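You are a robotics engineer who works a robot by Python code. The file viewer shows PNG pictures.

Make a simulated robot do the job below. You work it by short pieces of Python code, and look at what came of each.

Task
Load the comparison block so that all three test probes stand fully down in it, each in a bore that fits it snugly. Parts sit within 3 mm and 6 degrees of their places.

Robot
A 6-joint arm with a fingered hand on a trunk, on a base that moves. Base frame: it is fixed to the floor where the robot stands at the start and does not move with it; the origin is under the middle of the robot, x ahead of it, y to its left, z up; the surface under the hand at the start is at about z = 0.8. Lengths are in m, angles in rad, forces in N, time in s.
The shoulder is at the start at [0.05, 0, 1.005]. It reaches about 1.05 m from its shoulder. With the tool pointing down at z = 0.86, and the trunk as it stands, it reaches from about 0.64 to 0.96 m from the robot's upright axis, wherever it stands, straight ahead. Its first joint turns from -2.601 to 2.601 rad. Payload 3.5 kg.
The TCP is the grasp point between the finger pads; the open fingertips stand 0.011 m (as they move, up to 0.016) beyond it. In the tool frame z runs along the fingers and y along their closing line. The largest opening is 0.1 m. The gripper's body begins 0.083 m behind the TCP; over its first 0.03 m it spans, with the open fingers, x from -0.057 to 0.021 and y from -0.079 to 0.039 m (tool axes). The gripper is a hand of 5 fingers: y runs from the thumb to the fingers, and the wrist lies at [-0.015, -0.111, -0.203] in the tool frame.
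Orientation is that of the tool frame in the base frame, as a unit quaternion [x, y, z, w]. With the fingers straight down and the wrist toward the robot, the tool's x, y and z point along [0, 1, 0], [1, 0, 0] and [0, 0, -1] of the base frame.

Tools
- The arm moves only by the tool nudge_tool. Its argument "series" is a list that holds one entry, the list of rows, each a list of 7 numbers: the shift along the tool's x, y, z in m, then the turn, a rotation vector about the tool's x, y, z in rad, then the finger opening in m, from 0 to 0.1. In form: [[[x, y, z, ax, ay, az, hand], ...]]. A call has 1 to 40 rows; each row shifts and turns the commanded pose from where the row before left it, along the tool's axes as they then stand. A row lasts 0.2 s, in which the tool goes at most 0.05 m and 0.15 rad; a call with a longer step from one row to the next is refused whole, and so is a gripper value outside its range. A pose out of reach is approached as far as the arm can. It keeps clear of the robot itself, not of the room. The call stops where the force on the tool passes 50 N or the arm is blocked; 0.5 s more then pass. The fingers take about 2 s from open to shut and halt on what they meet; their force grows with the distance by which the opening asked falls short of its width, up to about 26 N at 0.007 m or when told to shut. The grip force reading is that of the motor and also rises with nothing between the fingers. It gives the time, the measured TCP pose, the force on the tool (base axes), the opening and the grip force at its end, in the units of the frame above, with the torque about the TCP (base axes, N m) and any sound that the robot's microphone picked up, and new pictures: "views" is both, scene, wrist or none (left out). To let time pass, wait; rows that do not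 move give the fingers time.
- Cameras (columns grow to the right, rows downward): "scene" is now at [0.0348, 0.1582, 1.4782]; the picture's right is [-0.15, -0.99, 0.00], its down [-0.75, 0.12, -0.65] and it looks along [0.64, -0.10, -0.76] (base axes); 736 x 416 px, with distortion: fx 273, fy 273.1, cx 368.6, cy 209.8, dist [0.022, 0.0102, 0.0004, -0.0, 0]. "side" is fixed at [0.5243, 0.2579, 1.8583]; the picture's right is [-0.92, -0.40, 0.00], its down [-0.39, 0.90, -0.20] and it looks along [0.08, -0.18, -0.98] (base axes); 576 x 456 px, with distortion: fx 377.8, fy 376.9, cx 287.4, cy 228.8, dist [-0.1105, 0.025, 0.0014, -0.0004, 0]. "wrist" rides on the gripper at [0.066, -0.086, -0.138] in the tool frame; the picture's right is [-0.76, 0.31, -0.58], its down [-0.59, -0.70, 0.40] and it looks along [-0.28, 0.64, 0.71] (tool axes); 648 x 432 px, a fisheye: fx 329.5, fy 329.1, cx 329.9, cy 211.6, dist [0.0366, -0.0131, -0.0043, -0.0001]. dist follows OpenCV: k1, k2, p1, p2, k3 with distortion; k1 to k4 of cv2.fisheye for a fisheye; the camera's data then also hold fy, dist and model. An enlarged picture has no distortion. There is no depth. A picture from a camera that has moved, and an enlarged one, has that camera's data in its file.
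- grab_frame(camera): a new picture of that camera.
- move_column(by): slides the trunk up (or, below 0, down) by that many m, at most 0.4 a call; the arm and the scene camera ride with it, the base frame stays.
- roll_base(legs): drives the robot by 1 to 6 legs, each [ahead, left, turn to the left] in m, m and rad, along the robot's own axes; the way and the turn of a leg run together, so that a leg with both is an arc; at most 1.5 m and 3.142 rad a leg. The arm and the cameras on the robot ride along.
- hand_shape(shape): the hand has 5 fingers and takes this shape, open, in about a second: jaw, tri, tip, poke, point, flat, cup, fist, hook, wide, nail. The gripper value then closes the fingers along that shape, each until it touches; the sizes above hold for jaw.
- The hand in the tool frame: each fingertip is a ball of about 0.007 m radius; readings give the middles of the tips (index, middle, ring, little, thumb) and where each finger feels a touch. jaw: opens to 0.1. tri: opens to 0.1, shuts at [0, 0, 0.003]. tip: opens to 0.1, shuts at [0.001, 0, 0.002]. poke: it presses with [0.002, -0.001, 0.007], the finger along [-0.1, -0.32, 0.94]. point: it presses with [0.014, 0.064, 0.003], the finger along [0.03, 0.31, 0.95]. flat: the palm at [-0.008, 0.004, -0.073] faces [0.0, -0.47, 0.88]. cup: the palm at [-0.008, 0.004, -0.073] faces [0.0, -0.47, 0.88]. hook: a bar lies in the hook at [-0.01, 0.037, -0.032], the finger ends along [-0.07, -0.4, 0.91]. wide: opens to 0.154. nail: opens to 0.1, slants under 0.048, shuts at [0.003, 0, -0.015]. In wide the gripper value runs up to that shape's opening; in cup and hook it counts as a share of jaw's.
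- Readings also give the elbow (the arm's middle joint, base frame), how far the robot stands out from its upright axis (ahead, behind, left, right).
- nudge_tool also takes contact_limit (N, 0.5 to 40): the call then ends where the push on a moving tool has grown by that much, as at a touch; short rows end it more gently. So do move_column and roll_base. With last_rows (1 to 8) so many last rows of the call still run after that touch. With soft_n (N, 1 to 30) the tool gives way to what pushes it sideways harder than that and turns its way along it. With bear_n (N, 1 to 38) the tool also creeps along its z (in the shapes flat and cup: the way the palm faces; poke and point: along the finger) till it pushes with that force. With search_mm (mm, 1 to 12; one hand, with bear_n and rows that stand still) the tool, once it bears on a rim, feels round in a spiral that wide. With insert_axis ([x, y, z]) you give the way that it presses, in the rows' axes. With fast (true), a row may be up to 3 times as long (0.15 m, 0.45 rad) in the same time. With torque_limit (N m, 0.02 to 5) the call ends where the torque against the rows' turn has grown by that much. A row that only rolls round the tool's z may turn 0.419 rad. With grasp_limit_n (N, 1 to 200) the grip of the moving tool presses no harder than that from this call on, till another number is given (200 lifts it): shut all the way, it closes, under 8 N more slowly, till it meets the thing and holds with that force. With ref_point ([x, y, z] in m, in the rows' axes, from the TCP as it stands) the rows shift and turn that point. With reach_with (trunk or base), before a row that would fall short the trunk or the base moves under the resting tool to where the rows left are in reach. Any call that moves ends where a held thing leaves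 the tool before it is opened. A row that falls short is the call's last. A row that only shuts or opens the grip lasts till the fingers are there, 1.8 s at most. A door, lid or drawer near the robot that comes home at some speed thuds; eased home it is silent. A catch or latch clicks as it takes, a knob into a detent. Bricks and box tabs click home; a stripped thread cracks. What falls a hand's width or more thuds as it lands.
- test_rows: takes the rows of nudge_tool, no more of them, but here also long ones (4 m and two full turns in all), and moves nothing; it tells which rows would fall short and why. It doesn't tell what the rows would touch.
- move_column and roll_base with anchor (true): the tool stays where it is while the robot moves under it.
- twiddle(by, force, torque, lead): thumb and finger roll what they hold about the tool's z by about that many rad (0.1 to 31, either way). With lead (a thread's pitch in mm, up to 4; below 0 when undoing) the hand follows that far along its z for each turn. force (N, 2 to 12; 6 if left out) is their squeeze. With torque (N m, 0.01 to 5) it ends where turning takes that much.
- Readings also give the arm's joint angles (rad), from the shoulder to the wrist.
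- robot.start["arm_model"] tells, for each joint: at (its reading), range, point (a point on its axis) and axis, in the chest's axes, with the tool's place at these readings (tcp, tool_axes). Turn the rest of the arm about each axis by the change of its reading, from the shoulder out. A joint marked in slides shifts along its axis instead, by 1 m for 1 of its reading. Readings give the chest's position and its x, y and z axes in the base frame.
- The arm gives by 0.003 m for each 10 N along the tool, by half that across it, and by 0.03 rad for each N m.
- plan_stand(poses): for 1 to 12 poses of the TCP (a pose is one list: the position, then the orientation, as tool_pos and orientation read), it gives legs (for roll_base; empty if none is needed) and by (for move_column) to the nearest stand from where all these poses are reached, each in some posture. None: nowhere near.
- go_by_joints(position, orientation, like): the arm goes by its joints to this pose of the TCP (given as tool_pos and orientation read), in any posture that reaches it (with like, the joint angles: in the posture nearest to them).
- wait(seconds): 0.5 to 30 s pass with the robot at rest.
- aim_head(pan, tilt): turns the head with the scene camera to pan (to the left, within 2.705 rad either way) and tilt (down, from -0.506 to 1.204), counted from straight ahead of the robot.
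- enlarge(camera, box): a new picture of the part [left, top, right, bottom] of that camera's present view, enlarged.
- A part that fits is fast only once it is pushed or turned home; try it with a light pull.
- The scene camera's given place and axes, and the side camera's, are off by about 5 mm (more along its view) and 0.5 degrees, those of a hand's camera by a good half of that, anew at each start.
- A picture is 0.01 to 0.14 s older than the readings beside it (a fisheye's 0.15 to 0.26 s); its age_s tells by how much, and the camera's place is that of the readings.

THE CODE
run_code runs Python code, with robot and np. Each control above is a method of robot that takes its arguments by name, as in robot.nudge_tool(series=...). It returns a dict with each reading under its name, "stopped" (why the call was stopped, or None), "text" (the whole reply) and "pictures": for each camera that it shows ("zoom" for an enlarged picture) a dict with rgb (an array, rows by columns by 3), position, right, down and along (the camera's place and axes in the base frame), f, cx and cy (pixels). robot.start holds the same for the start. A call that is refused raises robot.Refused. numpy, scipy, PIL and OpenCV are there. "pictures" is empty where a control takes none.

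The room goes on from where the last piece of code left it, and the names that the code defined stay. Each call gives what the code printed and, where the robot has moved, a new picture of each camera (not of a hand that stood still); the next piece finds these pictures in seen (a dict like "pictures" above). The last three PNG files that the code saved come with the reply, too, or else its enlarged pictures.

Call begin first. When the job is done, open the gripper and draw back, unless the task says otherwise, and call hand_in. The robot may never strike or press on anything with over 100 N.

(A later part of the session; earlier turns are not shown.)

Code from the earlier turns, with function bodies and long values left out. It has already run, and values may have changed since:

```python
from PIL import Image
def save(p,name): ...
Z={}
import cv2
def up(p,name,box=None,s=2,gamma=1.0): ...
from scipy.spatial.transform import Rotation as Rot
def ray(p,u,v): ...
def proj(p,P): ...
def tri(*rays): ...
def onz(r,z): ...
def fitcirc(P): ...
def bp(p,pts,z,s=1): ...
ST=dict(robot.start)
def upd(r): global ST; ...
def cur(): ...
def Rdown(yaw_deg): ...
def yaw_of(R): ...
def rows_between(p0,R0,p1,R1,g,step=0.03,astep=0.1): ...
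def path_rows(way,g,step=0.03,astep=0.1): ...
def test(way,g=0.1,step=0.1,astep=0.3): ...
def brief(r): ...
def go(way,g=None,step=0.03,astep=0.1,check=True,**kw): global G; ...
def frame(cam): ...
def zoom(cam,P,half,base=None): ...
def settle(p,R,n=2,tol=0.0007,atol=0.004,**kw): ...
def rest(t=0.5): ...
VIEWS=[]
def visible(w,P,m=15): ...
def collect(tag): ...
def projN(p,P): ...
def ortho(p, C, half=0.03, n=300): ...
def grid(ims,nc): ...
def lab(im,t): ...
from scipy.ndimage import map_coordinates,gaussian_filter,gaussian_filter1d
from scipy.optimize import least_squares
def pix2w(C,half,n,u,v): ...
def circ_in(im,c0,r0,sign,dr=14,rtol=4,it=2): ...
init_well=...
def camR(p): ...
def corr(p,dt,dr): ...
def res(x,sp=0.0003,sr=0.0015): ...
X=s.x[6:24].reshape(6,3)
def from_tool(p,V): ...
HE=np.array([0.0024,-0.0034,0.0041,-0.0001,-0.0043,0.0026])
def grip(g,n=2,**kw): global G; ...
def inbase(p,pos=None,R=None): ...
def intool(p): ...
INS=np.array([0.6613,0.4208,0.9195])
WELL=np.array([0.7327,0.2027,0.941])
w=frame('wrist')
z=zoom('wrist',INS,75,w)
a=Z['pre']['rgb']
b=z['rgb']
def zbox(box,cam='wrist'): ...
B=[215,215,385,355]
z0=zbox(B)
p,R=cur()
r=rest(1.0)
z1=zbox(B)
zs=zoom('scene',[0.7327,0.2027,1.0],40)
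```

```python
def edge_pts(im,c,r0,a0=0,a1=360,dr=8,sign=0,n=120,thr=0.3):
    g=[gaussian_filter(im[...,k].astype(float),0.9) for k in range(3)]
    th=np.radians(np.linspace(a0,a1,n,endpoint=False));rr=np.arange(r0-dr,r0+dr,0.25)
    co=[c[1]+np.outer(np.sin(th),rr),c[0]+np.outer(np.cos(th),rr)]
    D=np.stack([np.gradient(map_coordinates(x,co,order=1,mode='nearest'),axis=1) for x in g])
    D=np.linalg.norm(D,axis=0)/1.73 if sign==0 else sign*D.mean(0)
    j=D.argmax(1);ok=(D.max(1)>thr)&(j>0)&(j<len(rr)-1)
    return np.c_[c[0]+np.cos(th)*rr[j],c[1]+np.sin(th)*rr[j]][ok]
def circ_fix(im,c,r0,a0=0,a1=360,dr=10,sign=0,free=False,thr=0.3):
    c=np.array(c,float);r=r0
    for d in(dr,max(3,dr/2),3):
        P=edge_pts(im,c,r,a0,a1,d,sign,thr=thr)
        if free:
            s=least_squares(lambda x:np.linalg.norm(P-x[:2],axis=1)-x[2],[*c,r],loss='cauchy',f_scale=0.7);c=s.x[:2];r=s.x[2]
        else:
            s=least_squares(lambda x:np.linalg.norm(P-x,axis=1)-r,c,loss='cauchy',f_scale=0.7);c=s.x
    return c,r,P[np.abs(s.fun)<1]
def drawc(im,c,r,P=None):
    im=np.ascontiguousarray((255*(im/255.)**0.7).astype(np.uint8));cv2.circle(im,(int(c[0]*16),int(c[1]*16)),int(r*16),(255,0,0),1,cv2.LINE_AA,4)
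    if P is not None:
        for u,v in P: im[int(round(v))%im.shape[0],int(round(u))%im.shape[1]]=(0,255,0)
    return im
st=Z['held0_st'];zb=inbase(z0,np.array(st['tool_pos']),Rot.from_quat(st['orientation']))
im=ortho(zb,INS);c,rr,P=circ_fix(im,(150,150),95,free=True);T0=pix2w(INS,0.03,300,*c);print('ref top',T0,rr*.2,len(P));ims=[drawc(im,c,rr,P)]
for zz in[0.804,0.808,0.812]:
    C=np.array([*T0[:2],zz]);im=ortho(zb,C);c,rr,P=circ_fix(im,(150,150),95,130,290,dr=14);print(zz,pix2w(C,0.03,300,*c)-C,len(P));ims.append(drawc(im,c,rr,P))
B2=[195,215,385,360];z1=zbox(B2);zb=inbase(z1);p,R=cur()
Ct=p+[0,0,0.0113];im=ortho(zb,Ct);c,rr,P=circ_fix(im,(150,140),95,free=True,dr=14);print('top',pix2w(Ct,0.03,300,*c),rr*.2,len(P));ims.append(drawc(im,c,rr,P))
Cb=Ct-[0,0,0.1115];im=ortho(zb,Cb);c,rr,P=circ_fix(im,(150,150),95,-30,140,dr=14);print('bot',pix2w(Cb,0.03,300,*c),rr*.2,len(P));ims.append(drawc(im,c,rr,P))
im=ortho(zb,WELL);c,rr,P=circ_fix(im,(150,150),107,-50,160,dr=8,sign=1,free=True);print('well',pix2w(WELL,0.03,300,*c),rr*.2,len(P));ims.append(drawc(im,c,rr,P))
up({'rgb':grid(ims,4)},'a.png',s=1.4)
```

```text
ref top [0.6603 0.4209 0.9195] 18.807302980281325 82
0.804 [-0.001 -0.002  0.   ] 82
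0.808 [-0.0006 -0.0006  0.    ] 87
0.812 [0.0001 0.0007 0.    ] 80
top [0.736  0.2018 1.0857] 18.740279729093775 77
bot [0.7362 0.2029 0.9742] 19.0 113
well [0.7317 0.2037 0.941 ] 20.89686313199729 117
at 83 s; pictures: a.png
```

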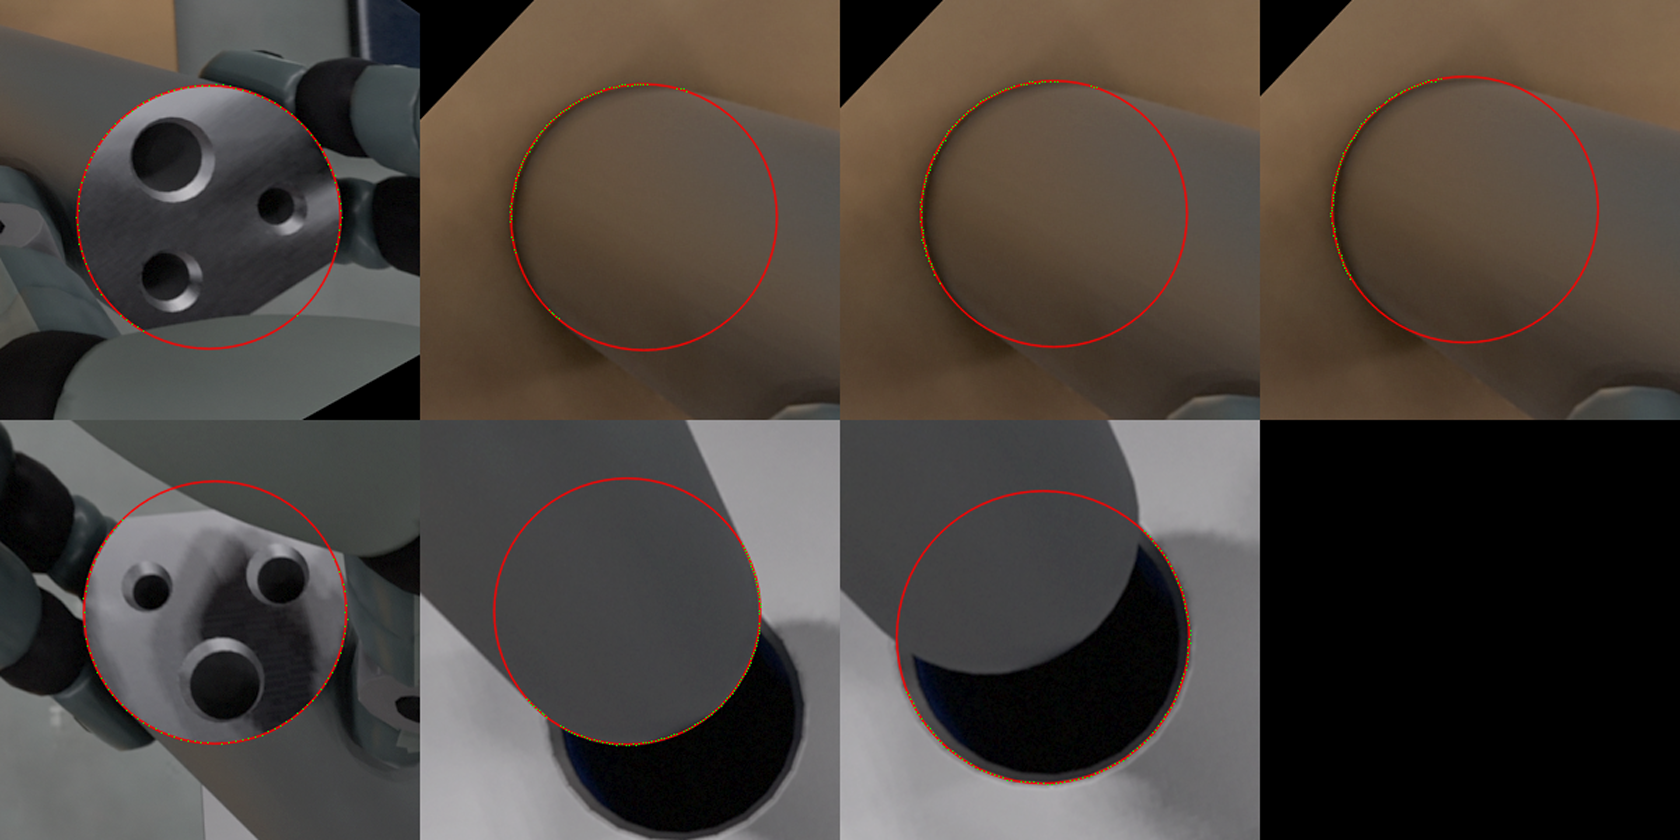

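```python
def shift(d,rot=None,n=None,step=0.005,**kw):
    p,R=cur();R1=R if rot is None else Rot.from_rotvec(rot)*R
    return go([(p+np.array(d),R1)],step=step,check=False,**kw)
def line_ang(im,p0,p1,w=5,n=40):
    g=gaussian_filter(im.astype(float).mean(2),0.9);p0=np.array(p0,float);p1=np.array(p1,float);d=(p1-p0)/np.linalg.norm(p1-p0);nn=np.array([-d[1],d[0]])
    t=np.linspace(0,1,n);s=np.arange(-w,w,0.2);Q=p0+np.outer(t,p1-p0)
    S=map_coordinates(g,[Q[:,1,None]+nn[1]*s,Q[:,0,None]+nn[0]*s],order=1);j=np.abs(np.gradient(S,axis=1)).argmax(1)
    P=Q+nn*s[j][:,None];vx,vy,x0,y0=cv2.fitLine(P.astype(np.float32),cv2.DIST_HUBER,0.5,0.01,0.01).ravel()
    return np.array([x0,y0]),np.array([vx,vy])*np.sign(np.array([vx,vy])@d),P
def meas_ins(name='a.png'):
    z1=zbox(B2);zb=inbase(z1);p,R=cur();ims=[]
    Ct=p+R.apply([-0.002,-0.0015,-0.0110]);im=ortho(zb,Ct);c,rr,P=circ_fix(im,(150,150),94,free=True,dr=14);T=pix2w(Ct,0.03,300,*c);ims.append(drawc(im,c,rr,P))
    _,d,_=line_ang(im,c+[-58,-71],c+[-8,-74]);ang=np.degrees(np.arctan2(-d[1],d[0]))
    Cb=Ct-[0,0,0.110];im=ortho(zb,Cb);c,r2,P=circ_fix(im,(150,150),94.5,-30,140,dr=12,sign=0);Bt=pix2w(Cb,0.03,300,*c);ims.append(drawc(im,c,r2,P))
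    im=ortho(zb,WELL);c,r3,P=circ_fix(im,(148,150),105.5,-20,130,dr=8,sign=1);Wc=pix2w(WELL,0.03,300,*c);ims.append(drawc(im,c,r3,P))
    print('top',T,round(rr*.2,2),'flat',round(ang,2),'bot',Bt,'well',Wc,'bot-well',Bt-Wc,'top-bot',T-Bt)
    up({'rgb':grid(ims,3)},name,s=1.6);return T,Bt,Wc,ang
for V in VIEWS[:3]:
    im=ortho(V['well'],WELL);c=init_well[V['tag']];_,d,_=line_ang(im,np.array(c)+[-50,-82],np.array(c)+[35,-87],w=4);print('key',np.degrees(np.arctan2(-d[1],d[0])))
print('block yaw',np.degrees(np.arctan2(*(X[2]+X[3]-X[4]-X[5])[[1,0]])))
shift([-0.004,0.0012,-0.027],step=0.006,contact_limit=4);r=rest();brief(r)
T,Bt,Wc,ang=meas_ins()
zs=zoom('scene',[0.7327,0.2027,0.97],26);up(zs,'b.png',s=1.5,gamma=0.7)
```

```text
key 3.4363117342325435
key 3.7916023965969363
key 7.276138309055041
block yaw 3.4268256153252317
t 85.0 p [0.7295 0.2035 1.047 ] yaw 75.75 zax [-0.0045 -0.0035 -1.    ] F [0.0, -0.3, -2.4] T [0.01, -0.05, -0.05] w 0.0256 ff 25.4 stop None
t 85.5 p [0.7296 0.2033 1.0469] yaw 75.75 zax [-0.0065 -0.0032 -1.    ] F [0.4, 0.2, -2.9] T [0.02, 0.0, -0.02] w 0.0256 ff 26.3 stop None
top [0.7323 0.2027 1.0579] 18.79 flat 6.02 bot [0.7289 0.1998 0.9479] well [0.7319 0.2033 0.941 ] bot-well [-0.003  -0.0034  0.0069] top-bot [0.0034 0.0029 0.11  ]
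at 85 s; pictures: scene, wrist, side, a.png, b.png
```

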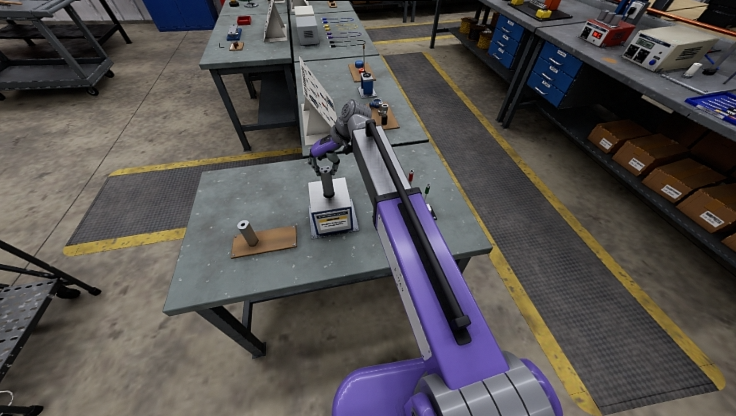

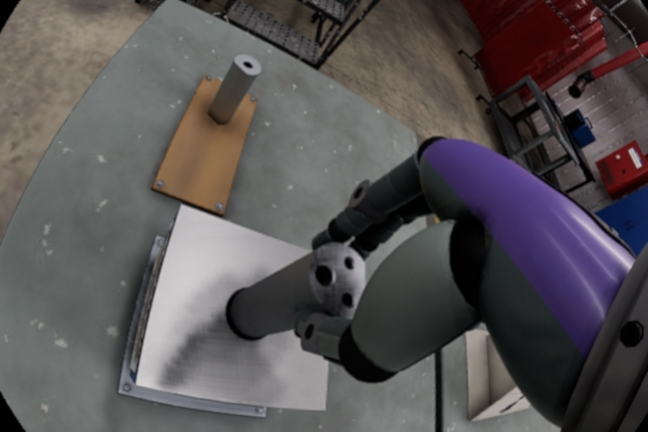

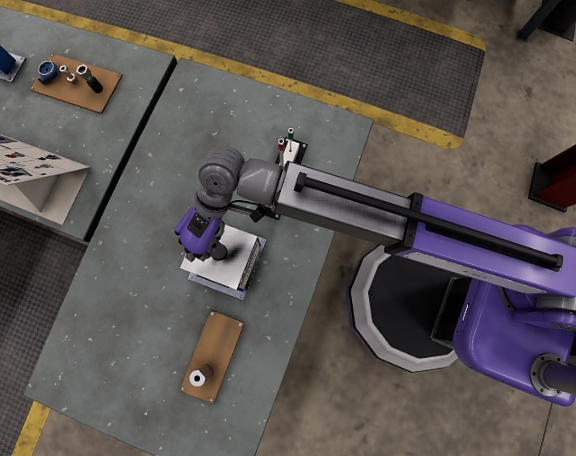

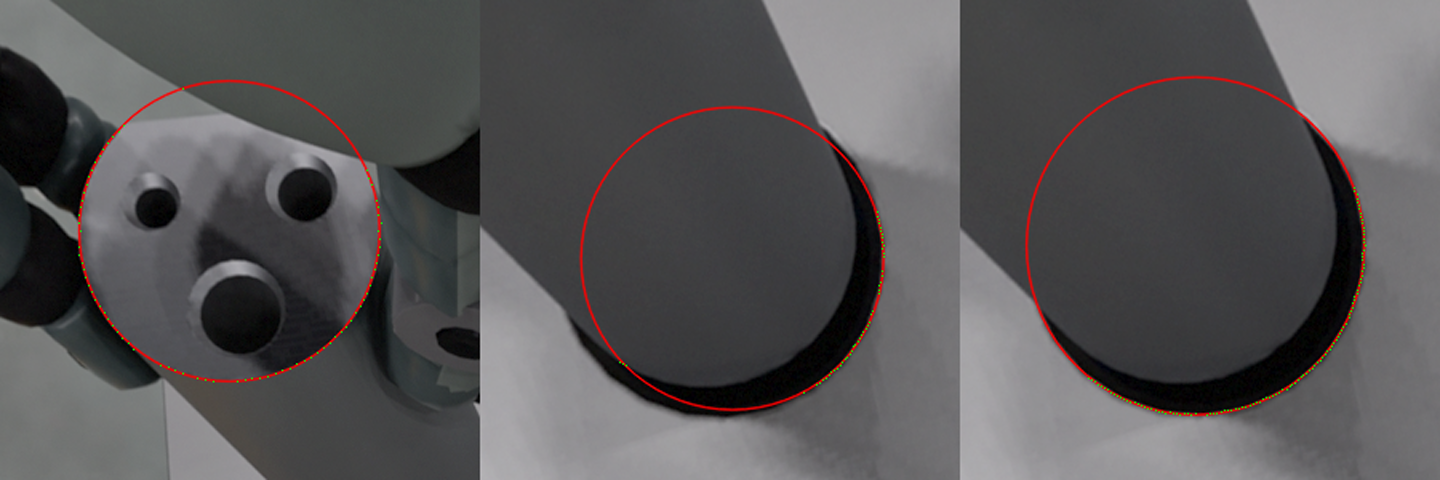

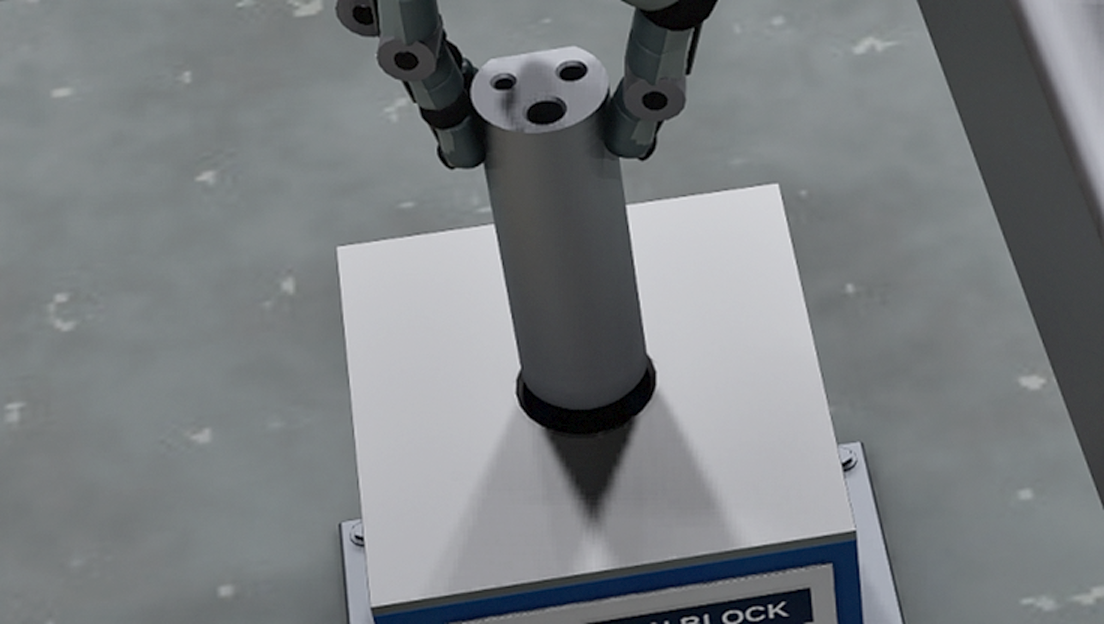

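```python
hole0={'big':(np.array([-27,-41.]),30.5),'mid':(np.array([-28,46.]),22.5),'small':(np.array([53,-6.]),18.3)}
LAY={k:[] for k in hole0};fa=[]
for V in VIEWS:
    if V['tag'] not in 'efhjk':continue
    q=corr(V['ins'],HE[:3],HE[3:]);C=np.array([0.6603,0.4224,0.9235]);im=ortho(q,C)
    c,r,_=circ_fix(im,(150,150),95,free=True,dr=14,sign=-1)
    _,d,_=line_ang(im,c+[0,90],c+[82,38]);a=np.degrees(np.arctan2(-d[1],d[0]));fa.append(a);o=[]
    for k,(off,rr) in hole0.items():
        h,hr,_=circ_fix(im,c+off,rr,dr=4,sign=1,free=True);v=np.array([-(h-c)[1],-(h-c)[0]])*0.2
        v=Rot.from_euler('z',-(a-180),degrees=True).apply([*v,0])[:2];LAY[k].append([*v,hr*.2]);o.append(np.round([*v,hr*.2],2))
    print(V['tag'],round(r*.2,2),round(a,2),o)
LAY={k:np.median(v,0) for k,v in LAY.items()};print(LAY)
def holes_yaw(im,c,a0):
    A=[];Bq=[];H={}
    for k,(x,y,rr) in LAY.items():
        v=Rot.from_euler('z',a0,degrees=True).apply([x,y,0]);h,hr,P=circ_fix(im,c+np.array([-v[1],-v[0]])*5,rr*5,dr=3,sign=0,thr=0.2);A.append([x,y]);Bq.append([-(h-c)[1]*.2,-(h-c)[0]*.2]);H[k]=(h,hr,P)
    A=np.array(A)@[1,1j];Bq=np.array(Bq)@[1,1j];A-=A.mean();Bq-=Bq.mean()
    return np.degrees(np.angle((Bq*A.conj()).sum())),H
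def meas_ins(name='a.png'):
    z1=zbox(B2);zb=inbase(z1);p,R=cur();ims=[]
    Ct=p+R.apply([-0.002,-0.0015,-0.0110]);im=ortho(zb,Ct);c,rr,P=circ_fix(im,(150,150),94,free=True,dr=14);T=pix2w(Ct,0.03,300,*c);o=drawc(im,c,rr,P)
    _,d,_=line_ang(im,c+[-58,-71],c+[-8,-74]);ang=np.degrees(np.arctan2(-d[1],d[0]))
    a2,H=holes_yaw(im,c,4)
    for h,hr,P in H.values(): cv2.circle(o,(int(h[0]*16),int(h[1]*16)),int(hr*16),(255,0,0),1,cv2.LINE_AA,4)
    ims.append(o)
    Cb=Ct-[0,0,0.110];im=ortho(zb,Cb);c,r2,P=circ_fix(im,(150,150),94.5,-20,125,dr=12,sign=-1);Bt=pix2w(Cb,0.03,300,*c);ims.append(drawc(im,c,r2,P))
    im=ortho(zb,WELL);c,r3,P=circ_fix(im,(148,150),105.5,-20,130,dr=8,sign=1);Wc=pix2w(WELL,0.03,300,*c);ims.append(drawc(im,c,r3,P))
    print('top',T,round(rr*.2,2),'flat',round(ang,2),'holes',round(a2,2),'bot',Bt,'well',Wc,'bot-well',Bt-Wc,'top-bot',T-Bt)
    up({'rgb':grid(ims,3)},name,s=1.6);return T,Bt,Wc,ang
T,Bt,Wc,ang=meas_ins()
```

```text
e 18.77 32.55 [array([-9.78, -0.02,  6.01]), array([ 4.6 , -9.4 ,  4.42]), array([4.61, 9.37, 3.62])]
f 18.89 32.24 [array([-9.83, -0.08,  6.01]), array([ 4.69, -9.45,  4.41]), array([4.58, 9.4 , 3.58])]
h 18.75 32.38 [array([-9.77, -0.03,  6.03]), array([ 4.62, -9.4 ,  4.44]), array([4.6 , 9.39, 3.65])]
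j 18.72 32.55 [array([-9.78,  0.01,  6.01]), array([ 4.57, -9.35,  4.42]), array([4.58, 9.37, 3.63])]
k 18.79 32.42 [array([-9.83, -0.01,  6.03]), array([ 4.59, -9.41,  4.44]), array([4.58, 9.42, 3.65])]
{'big': array([-9.7787, -0.023 ,  6.0094]), 'mid': array([ 4.6018, -9.4046,  4.4219]), 'small': array([4.5822, 9.3943, 3.6256])}
top [0.7323 0.2027 1.0579] 18.79 flat 5.88 holes 5.08 bot [0.7318 0.2034 0.9479] well [0.7319 0.2033 0.941 ] bot-well [-0.0001  0.0001  0.0069] top-bot [ 0.0005 -0.0006  0.11  ]
at 85 s; pictures: a.png
```

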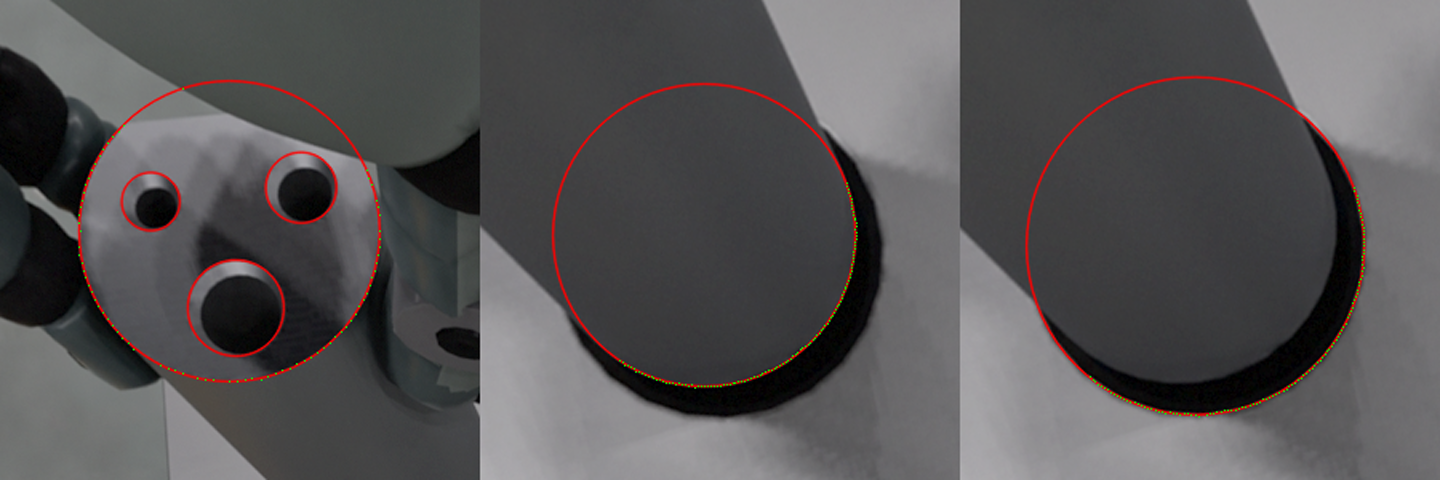

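```python
shift([0,0,-0.002],rot=[0,0,np.radians(-1.6)]);r=rest();T,Bt,Wc,ang=meas_ins()
e=Wc-Bt
if np.linalg.norm(e[:2])<0.0012:
    r=shift([e[0]*0.5,e[1]*0.5,-0.022],step=0.002,contact_limit=4);r=rest();print(r['text'].split('joint angles')[0])
zs=zoom('scene',[0.7327,0.2027,0.97],26);up(zs,'b.png',s=1.5,gamma=0.7)
```

```text
t 86.1 p [0.7305 0.2042 1.0459] yaw 74.02 zax [-0.0045 -0.0034 -1.    ] F [-0.8, -0.5, -2.3] T [0.04, 0.0, 0.01] w 0.0256 ff 25.8 stop None
top [0.7335 0.2036 1.0569] 18.77 flat 4.28 holes 3.79 bot [0.7329 0.2039 0.9469] well [0.7333 0.2035 0.941 ] bot-well [-0.0005  0.0004  0.0059] top-bot [ 0.0007 -0.0003  0.11  ]
t 89.4 p [0.7286 0.205  1.0231] yaw 74.26 zax [-0.007  -0.0071 -1.    ] F [0.4, -0.2, -3.1] T [-0.01, -0.02, -0.02] w 0.0245 ff 25.7 stop None
clock: 89.9
tool_pos: [0.7285, 0.2049, 1.0231]
orientation: [0.137, 0.991, -0.004, -0.004]
ft_force: [0.4, 0.8, -3.3]
mean force: [0.63, -0.07, -2.57]
torque: [0.02, -0.03, 0.01]
gripper_width: 0.0245
finger_force: 26.5
shape: tri
fingertips: [[0.0102, 0.0194, 0.0046], [-0.0084, 0.0206, 0.0037], [-0.0231, -0.0187, -0.0555], [-0.0317, -0.0169, -0.0623], [-0.0003, -0.0236, 0.0028]]
touch: [[0.0076, 0.0156, 0.0039], [-0.008, 0.0168, 0.0037], -, -, [-0.0011, -0.0185, 0.0033]]
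at 90 s; pictures: scene, wrist, side, a.png, b.png
```

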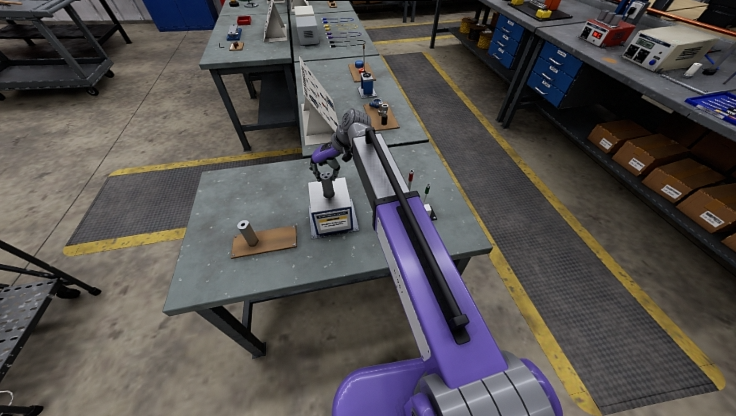

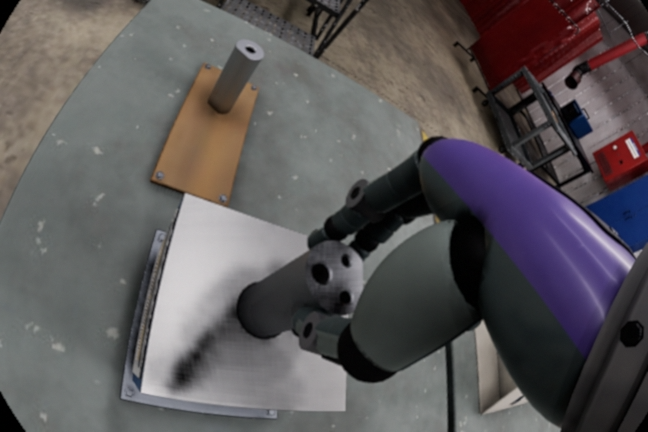

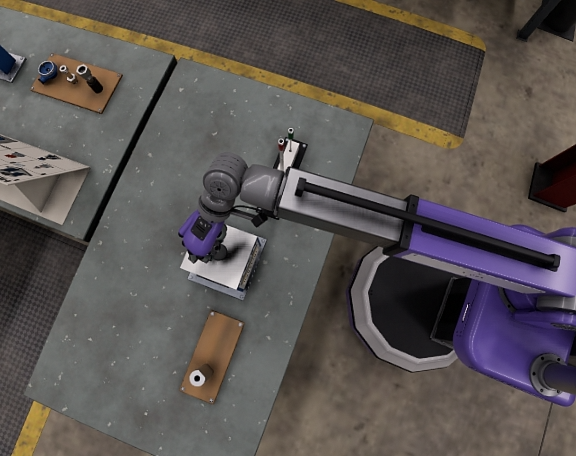

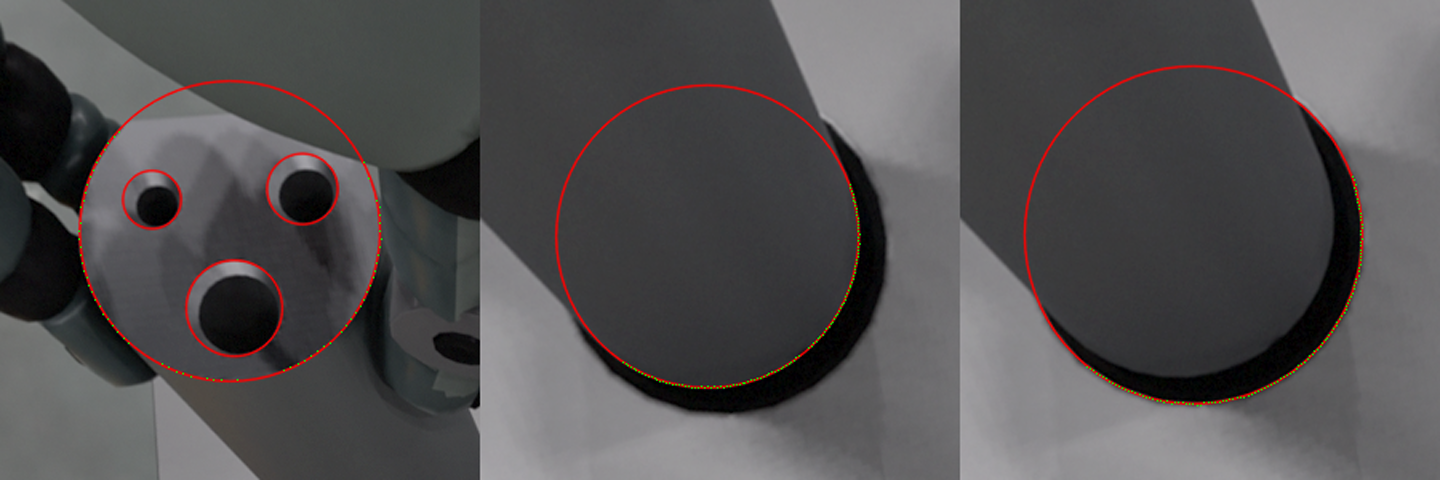

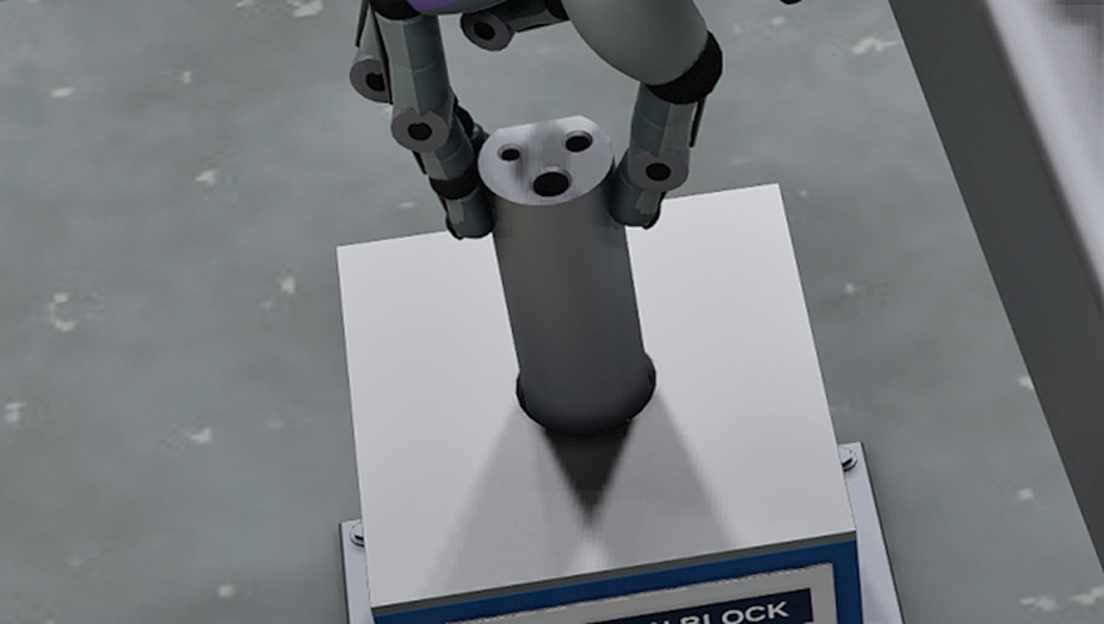

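```python
p,R=cur()
r=go([([0.7306,0.2042,1.012],R),([0.7308,0.2040,0.99],R)],step=0.003,contact_limit=5);r=rest();print(r['text'].split('joint angles')[0])
if r['tool_pos'][2]<0.992:
    p,R=cur();r=go([([0.7312,0.2038,0.957],R)],step=0.002,contact_limit=5);print(r['text'].split('joint angles')[0]);r=rest();brief(r);print(r['mean force'])
zs=zoom('scene',[0.7327,0.2027,0.97],26);up(zs,'b.png',s=1.5,gamma=0.7)
```

```text
t 92.9 p [0.7324 0.2033 0.9905] yaw 74.26 zax [-0.009  -0.0068 -0.9999] F [-0.3, 0.2, -2.2] T [0.03, -0.02, 0.0] w 0.024 ff 25.6 stop None
clock: 93.4
tool_pos: [0.7323, 0.2034, 0.9905]
orientation: [0.138, 0.99, -0.002, -0.003]
ft_force: [-0.4, 0.4, -2.5]
mean force: [-0.45, 0.1, -2.73]
torque: [0.01, -0.03, 0.0]
gripper_width: 0.0237
finger_force: 26.0
shape: tri
fingertips: [[0.0087, 0.0205, 0.0036], [-0.0064, 0.0219, 0.0033], [-0.0231, -0.0187, -0.0555], [-0.0317, -0.0169, -0.0623], [-0.0007, -0.0244, 0.0033]]
touch: [[0.0072, 0.0156, 0.0037], [-0.0057, 0.018, 0.0042], -, -, [-0.0009, -0.0183, 0.0036]]

t 97.1 p [0.7321 0.2037 0.9572] yaw 74.13 zax [-0.0065 -0.0031 -1.    ] F [2.4, 0.5, -2.2] T [0.0, -0.04, 0.03] w 0.0241 ff 26.1 stop None
clock: 97.1
tool_pos: [0.7321, 0.2037, 0.9572]
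orientation: [0.138, 0.99, -0.002, -0.003]
ft_force: [2.4, 0.5, -2.2]
torque: [0.0, -0.04, 0.03]
gripper_width: 0.0241
finger_force: 26.1
shape: tri
fingertips: [[0.0069, 0.02, 0.0041], [-0.0064, 0.0219, 0.0033], [-0.0231, -0.0187, -0.0555], [-0.0317, -0.0169, -0.0623], [0.0009, -0.024, 0.0033]]
touch: [[0.007, 0.0171, 0.0045], [-0.0062, 0.0183, 0.0042], -, -, [0.0004, -0.0188, 0.0031]]

t 97.7 p [0.7317 0.2036 0.9572] yaw 74.13 zax [-0.0065 -0.0031 -1.    ] F [1.5, 0.8, -1.9] T [0.04, -0.02, 0.01] w 0.0244 ff 26.2 stop None
[1.98, 1.0, -2.18]
at 98 s; pictures: scene, wrist, side, b.png
```

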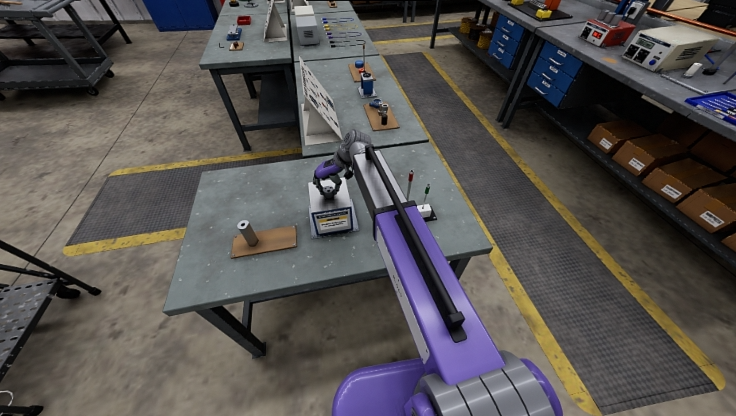

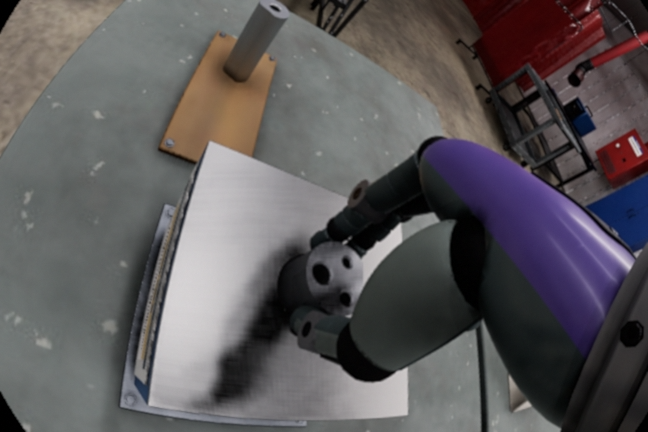

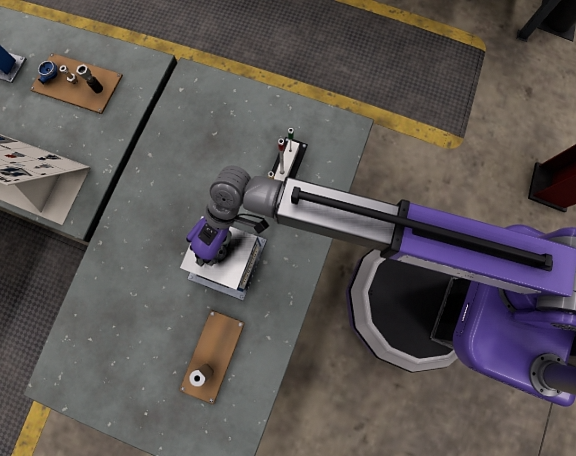

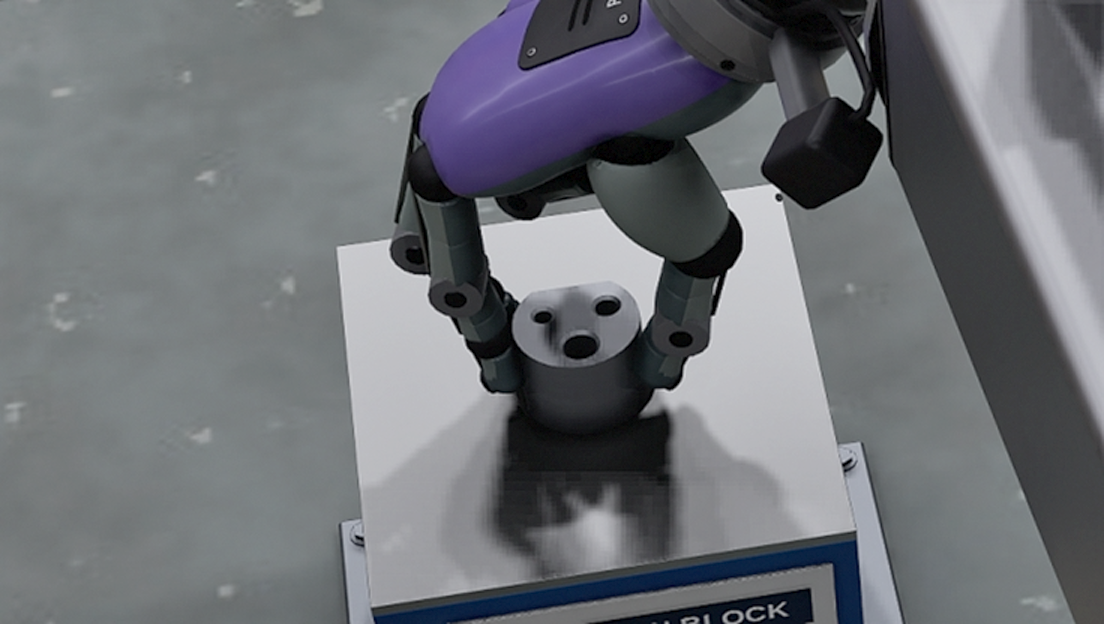

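```python
p,R=cur();r=go([([0.7323,0.2038,0.950],R)],step=0.001,contact_limit=4);r=rest();print(r['text'].split('joint angles')[0])
zs=zoom('scene',[0.7327,0.2027,0.96],20);up(zs,'b.png',s=1.5,gamma=0.7)
up(zbox(B2),'a.png',s=1.4,gamma=0.7)
```

```text
t 100.0 p [0.7305 0.2029 0.9518] yaw 74.13 zax [-0.0065 -0.0031 -1.    ] F [-0.3, 1.1, -1.9] T [0.02, -0.06, 0.0] w 0.0247 ff 25.8 stop stopped in row 8: the force on the tool changed by as much as was asked; the commanded pose now lies on the row's line, as far along as the tool got
clock: 100.5
tool_pos: [0.7305, 0.2029, 0.9518]
orientation: [0.138, 0.99, -0.002, -0.004]
ft_force: [-0.1, 0.5, -1.1]
mean force: [0.11, 0.39, -1.54]
torque: [0.04, -0.02, 0.04]
gripper_width: 0.0247
finger_force: 25.6
shape: tri
fingertips: [[0.0088, 0.0195, 0.0042], [-0.0077, 0.0226, 0.0042], [-0.0231, -0.0187, -0.0555], [-0.0317, -0.0169, -0.0623], [-0.0004, -0.0236, 0.0034]]
touch: [[0.0071, 0.0159, 0.0034], [-0.008, 0.0178, 0.0041], -, -, [-0.0005, -0.0186, 0.0034]]
at 100 s; pictures: scene, wrist, side, b.png, a.png
```

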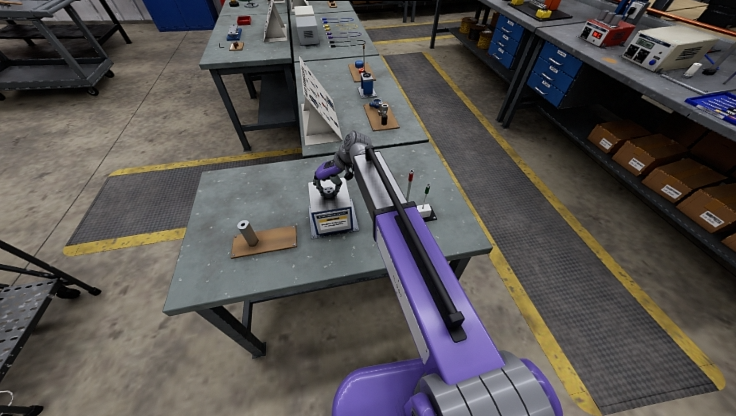

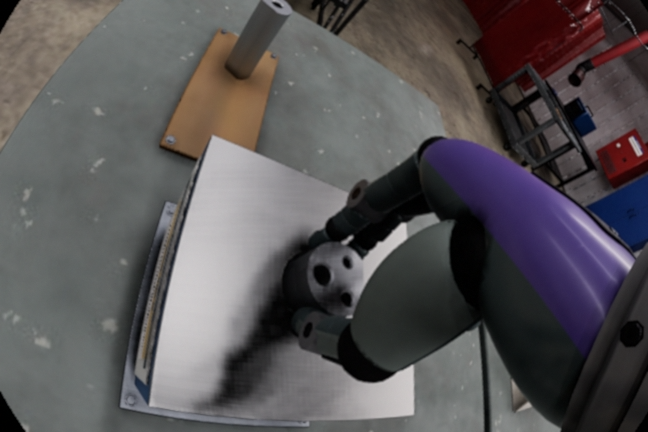

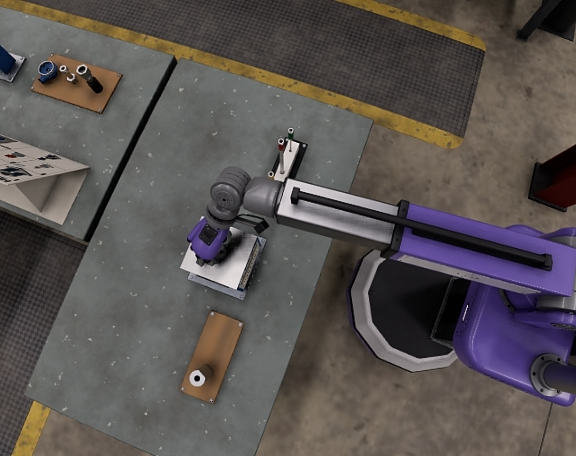

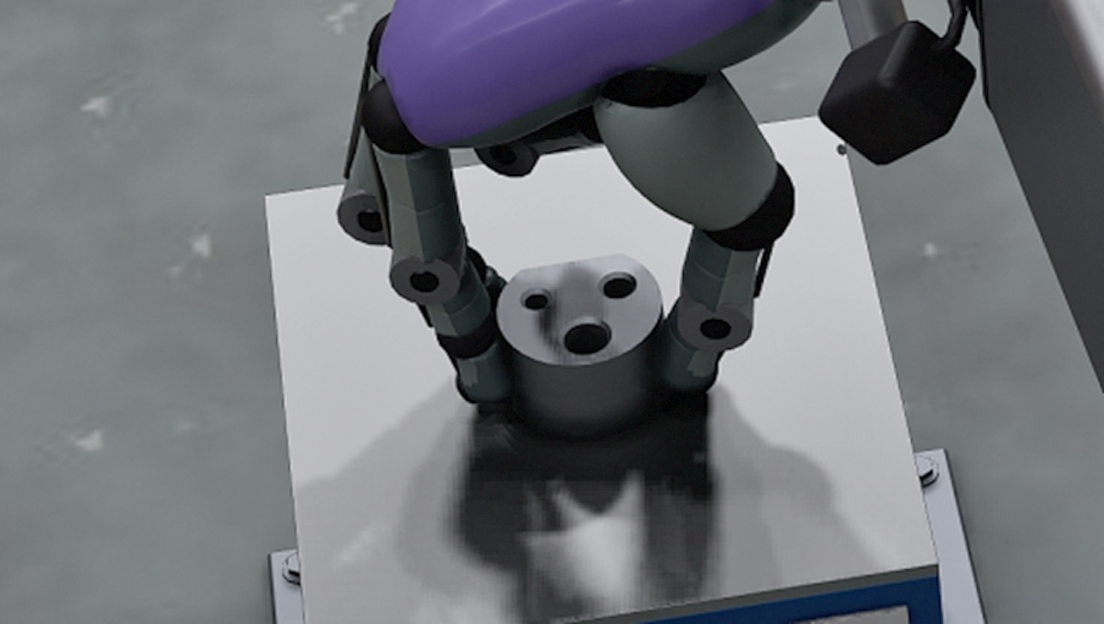

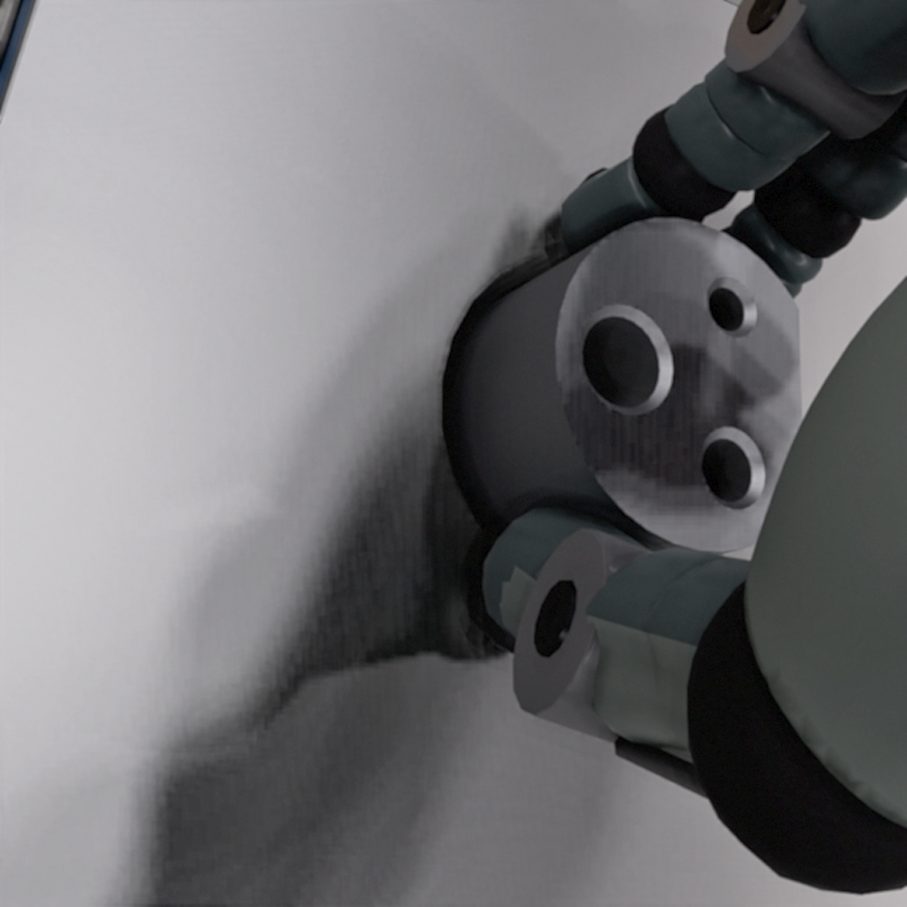

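```python
shift([0,0,0.001]);ims=[]
for gl in[8,4,2.5,1.5,1]:
    r=upd(robot.nudge_tool(series=[[[0,0,0,0,0,0,0.0]]*5],grasp_limit_n=gl));brief(r);print(gl,r.get('mean force'),[l for l in r['text'].split('\n') if 'sound' in l or 'hear' in l])
    ims.append(lab(cv2.resize(zbox(B2)['rgb'],(432,432)),str(gl)))
Image.fromarray(grid(ims,3)).save('a.png')
```

```text
t 100.9 p [0.7304 0.2028 0.9523] yaw 74.13 zax [-0.0085 -0.0029 -1.    ] F [-0.1, 1.6, -2.3] T [0.05, 0.0, -0.02] w 0.0247 ff 25.7 stop None
t 102.4 p [0.7315 0.2026 0.952 ] yaw 74.13 zax [-0.0085 -0.0029 -1.    ] F [1.3, 2.3, -2.2] T [0.06, -0.01, 0.05] w 0.0293 ff 8.3 stop None
8 [0.58, 2.41, -2.91] []
t 104.0 p [0.7316 0.2026 0.952 ] yaw 74.13 zax [-0.0085 -0.0029 -1.    ] F [1.4, 2.8, -1.9] T [-0.01, 0.0, 0.03] w 0.0293 ff 4.5 stop None
4 [0.71, 2.1, -2.28] []
t 105.2 p [0.7315 0.2027 0.9521] yaw 74.13 zax [-0.0085 -0.0029 -1.    ] F [0.4, 2.8, -3.0] T [0.02, 0.04, 0.01] w 0.0274 ff 2.7 stop None
2.5 [0.42, 1.99, -1.7] []
t 106.3 p [0.7314 0.2025 0.9521] yaw 74.24 zax [-0.007  -0.0071 -0.9999] F [-0.7, 1.8, -2.2] T [0.01, -0.03, 0.01] w 0.0296 ff 1.6 stop None
1.5 [0.44, 2.0, -2.4] []
t 107.4 p [0.7314 0.2026 0.9521] yaw 74.24 zax [-0.007  -0.0071 -0.9999] F [0.3, 1.9, -1.5] T [-0.02, 0.03, -0.01] w 0.0296 ff 0.9 stop None
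1 [0.07, 1.7, -2.06] []
at 107 s; pictures: scene, wrist, side, a.png
```

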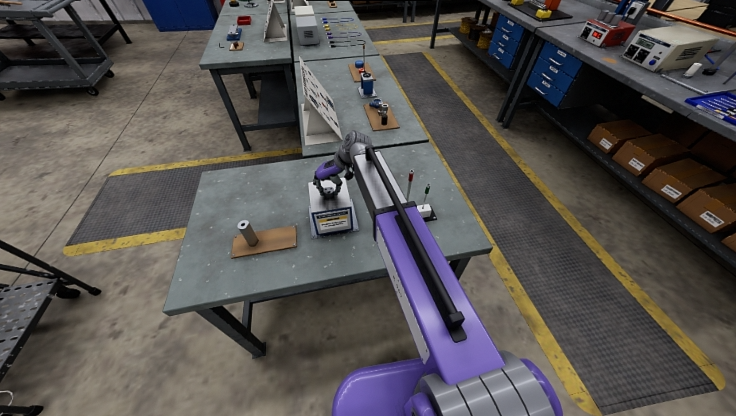

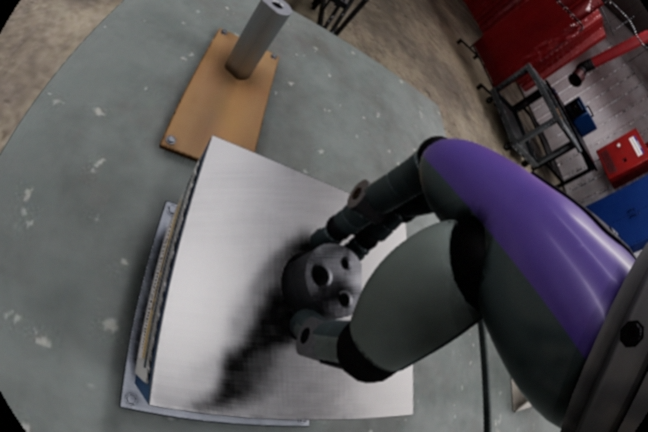

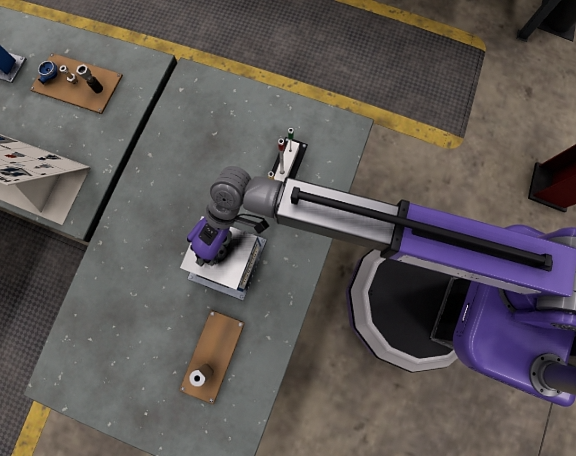

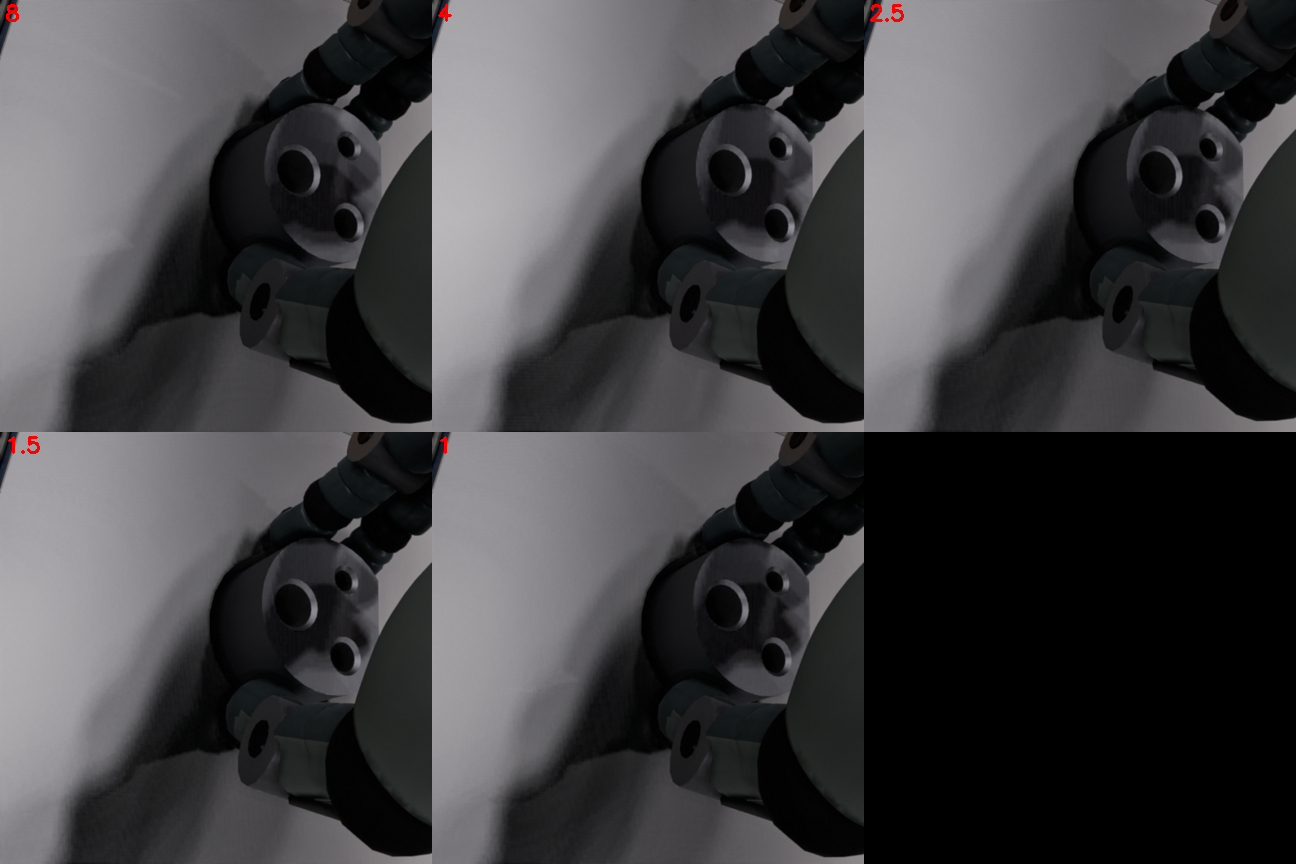

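```python
shift([0,0,0.001])
r=grip(0.04,n=3);print(r['text'])
r=grip(0.05,n=2);brief(r)
up(zbox(B2),'a.png',s=1.2,gamma=0.7)
p,R=cur();go([(p+[0,0,0.05],R)],step=0.01);r=rest()
zs=zoom('scene',[0.7327,0.2027,0.95],20);up(zs,'b.png',s=1.5,gamma=0.7)
```

```text
t 107.9 p [0.7314 0.2026 0.9543] yaw 74.24 zax [-0.007  -0.0071 -0.9999] F [-0.6, 1.4, -2.1] T [0.03, 0.0, 0.02] w 0.03 ff 0.7 stop None
clock: 109.5
tool_pos: [0.7307, 0.2022, 0.9541]
orientation: [0.137, 0.99, -0.004, -0.003]
ft_force: [-0.6, 0.3, 1.0]
mean force: [-0.03, 0.45, -0.29]
torque: [-0.01, -0.02, 0.0]
gripper_width: 0.0408
finger_force: 0.1
shape: tri
fingertips: [[0.0084, 0.0269, 0.0034], [-0.0089, 0.0275, 0.0034], [-0.0239, -0.0163, -0.0418], [-0.0332, -0.0158, -0.0488], [-0.0003, -0.0273, 0.0029]]
joint angles: [-0.138, 1.529, 0.0, 0.192, 0.606, -1.297, -1.255]
elbow: [0.6142, 0.0798, 1.163]
joints allow a turn about the tool's z of: [3.316, -1.222]
trunk travel left (down, up): [-0.682, 0.028]
robot x, y, heading: [-0.0018, -0.0014, -0.002]
stands out: [0.798, 0.31, 0.31, 0.31]
chest position: [0.0016, 0.0015, 1.1865]
chest axes: [[1.0, 0.0, -0.001], [0.0, 1.0, -0.001], [0.001, 0.001, 1.0]]
head pan, tilt: [-0.154, 0.867]
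t 110.3 p [0.7307 0.2022 0.9541] yaw 74.24 zax [-0.007  -0.0071 -0.9999] F [-0.5, 1.0, 0.0] T [-0.01, 0.02, 0.01] w 0.0474 ff 0.0 stop None
t 111.9 p [0.7307 0.2016 1.0037] yaw 74.24 zax [-0.007  -0.0071 -0.9999] F [1.2, -0.2, -0.6] T [0.01, -0.04, -0.03] w 0.0474 ff 0.0 stop None
at 112 s; pictures: scene, wrist, side, a.png, b.png
```

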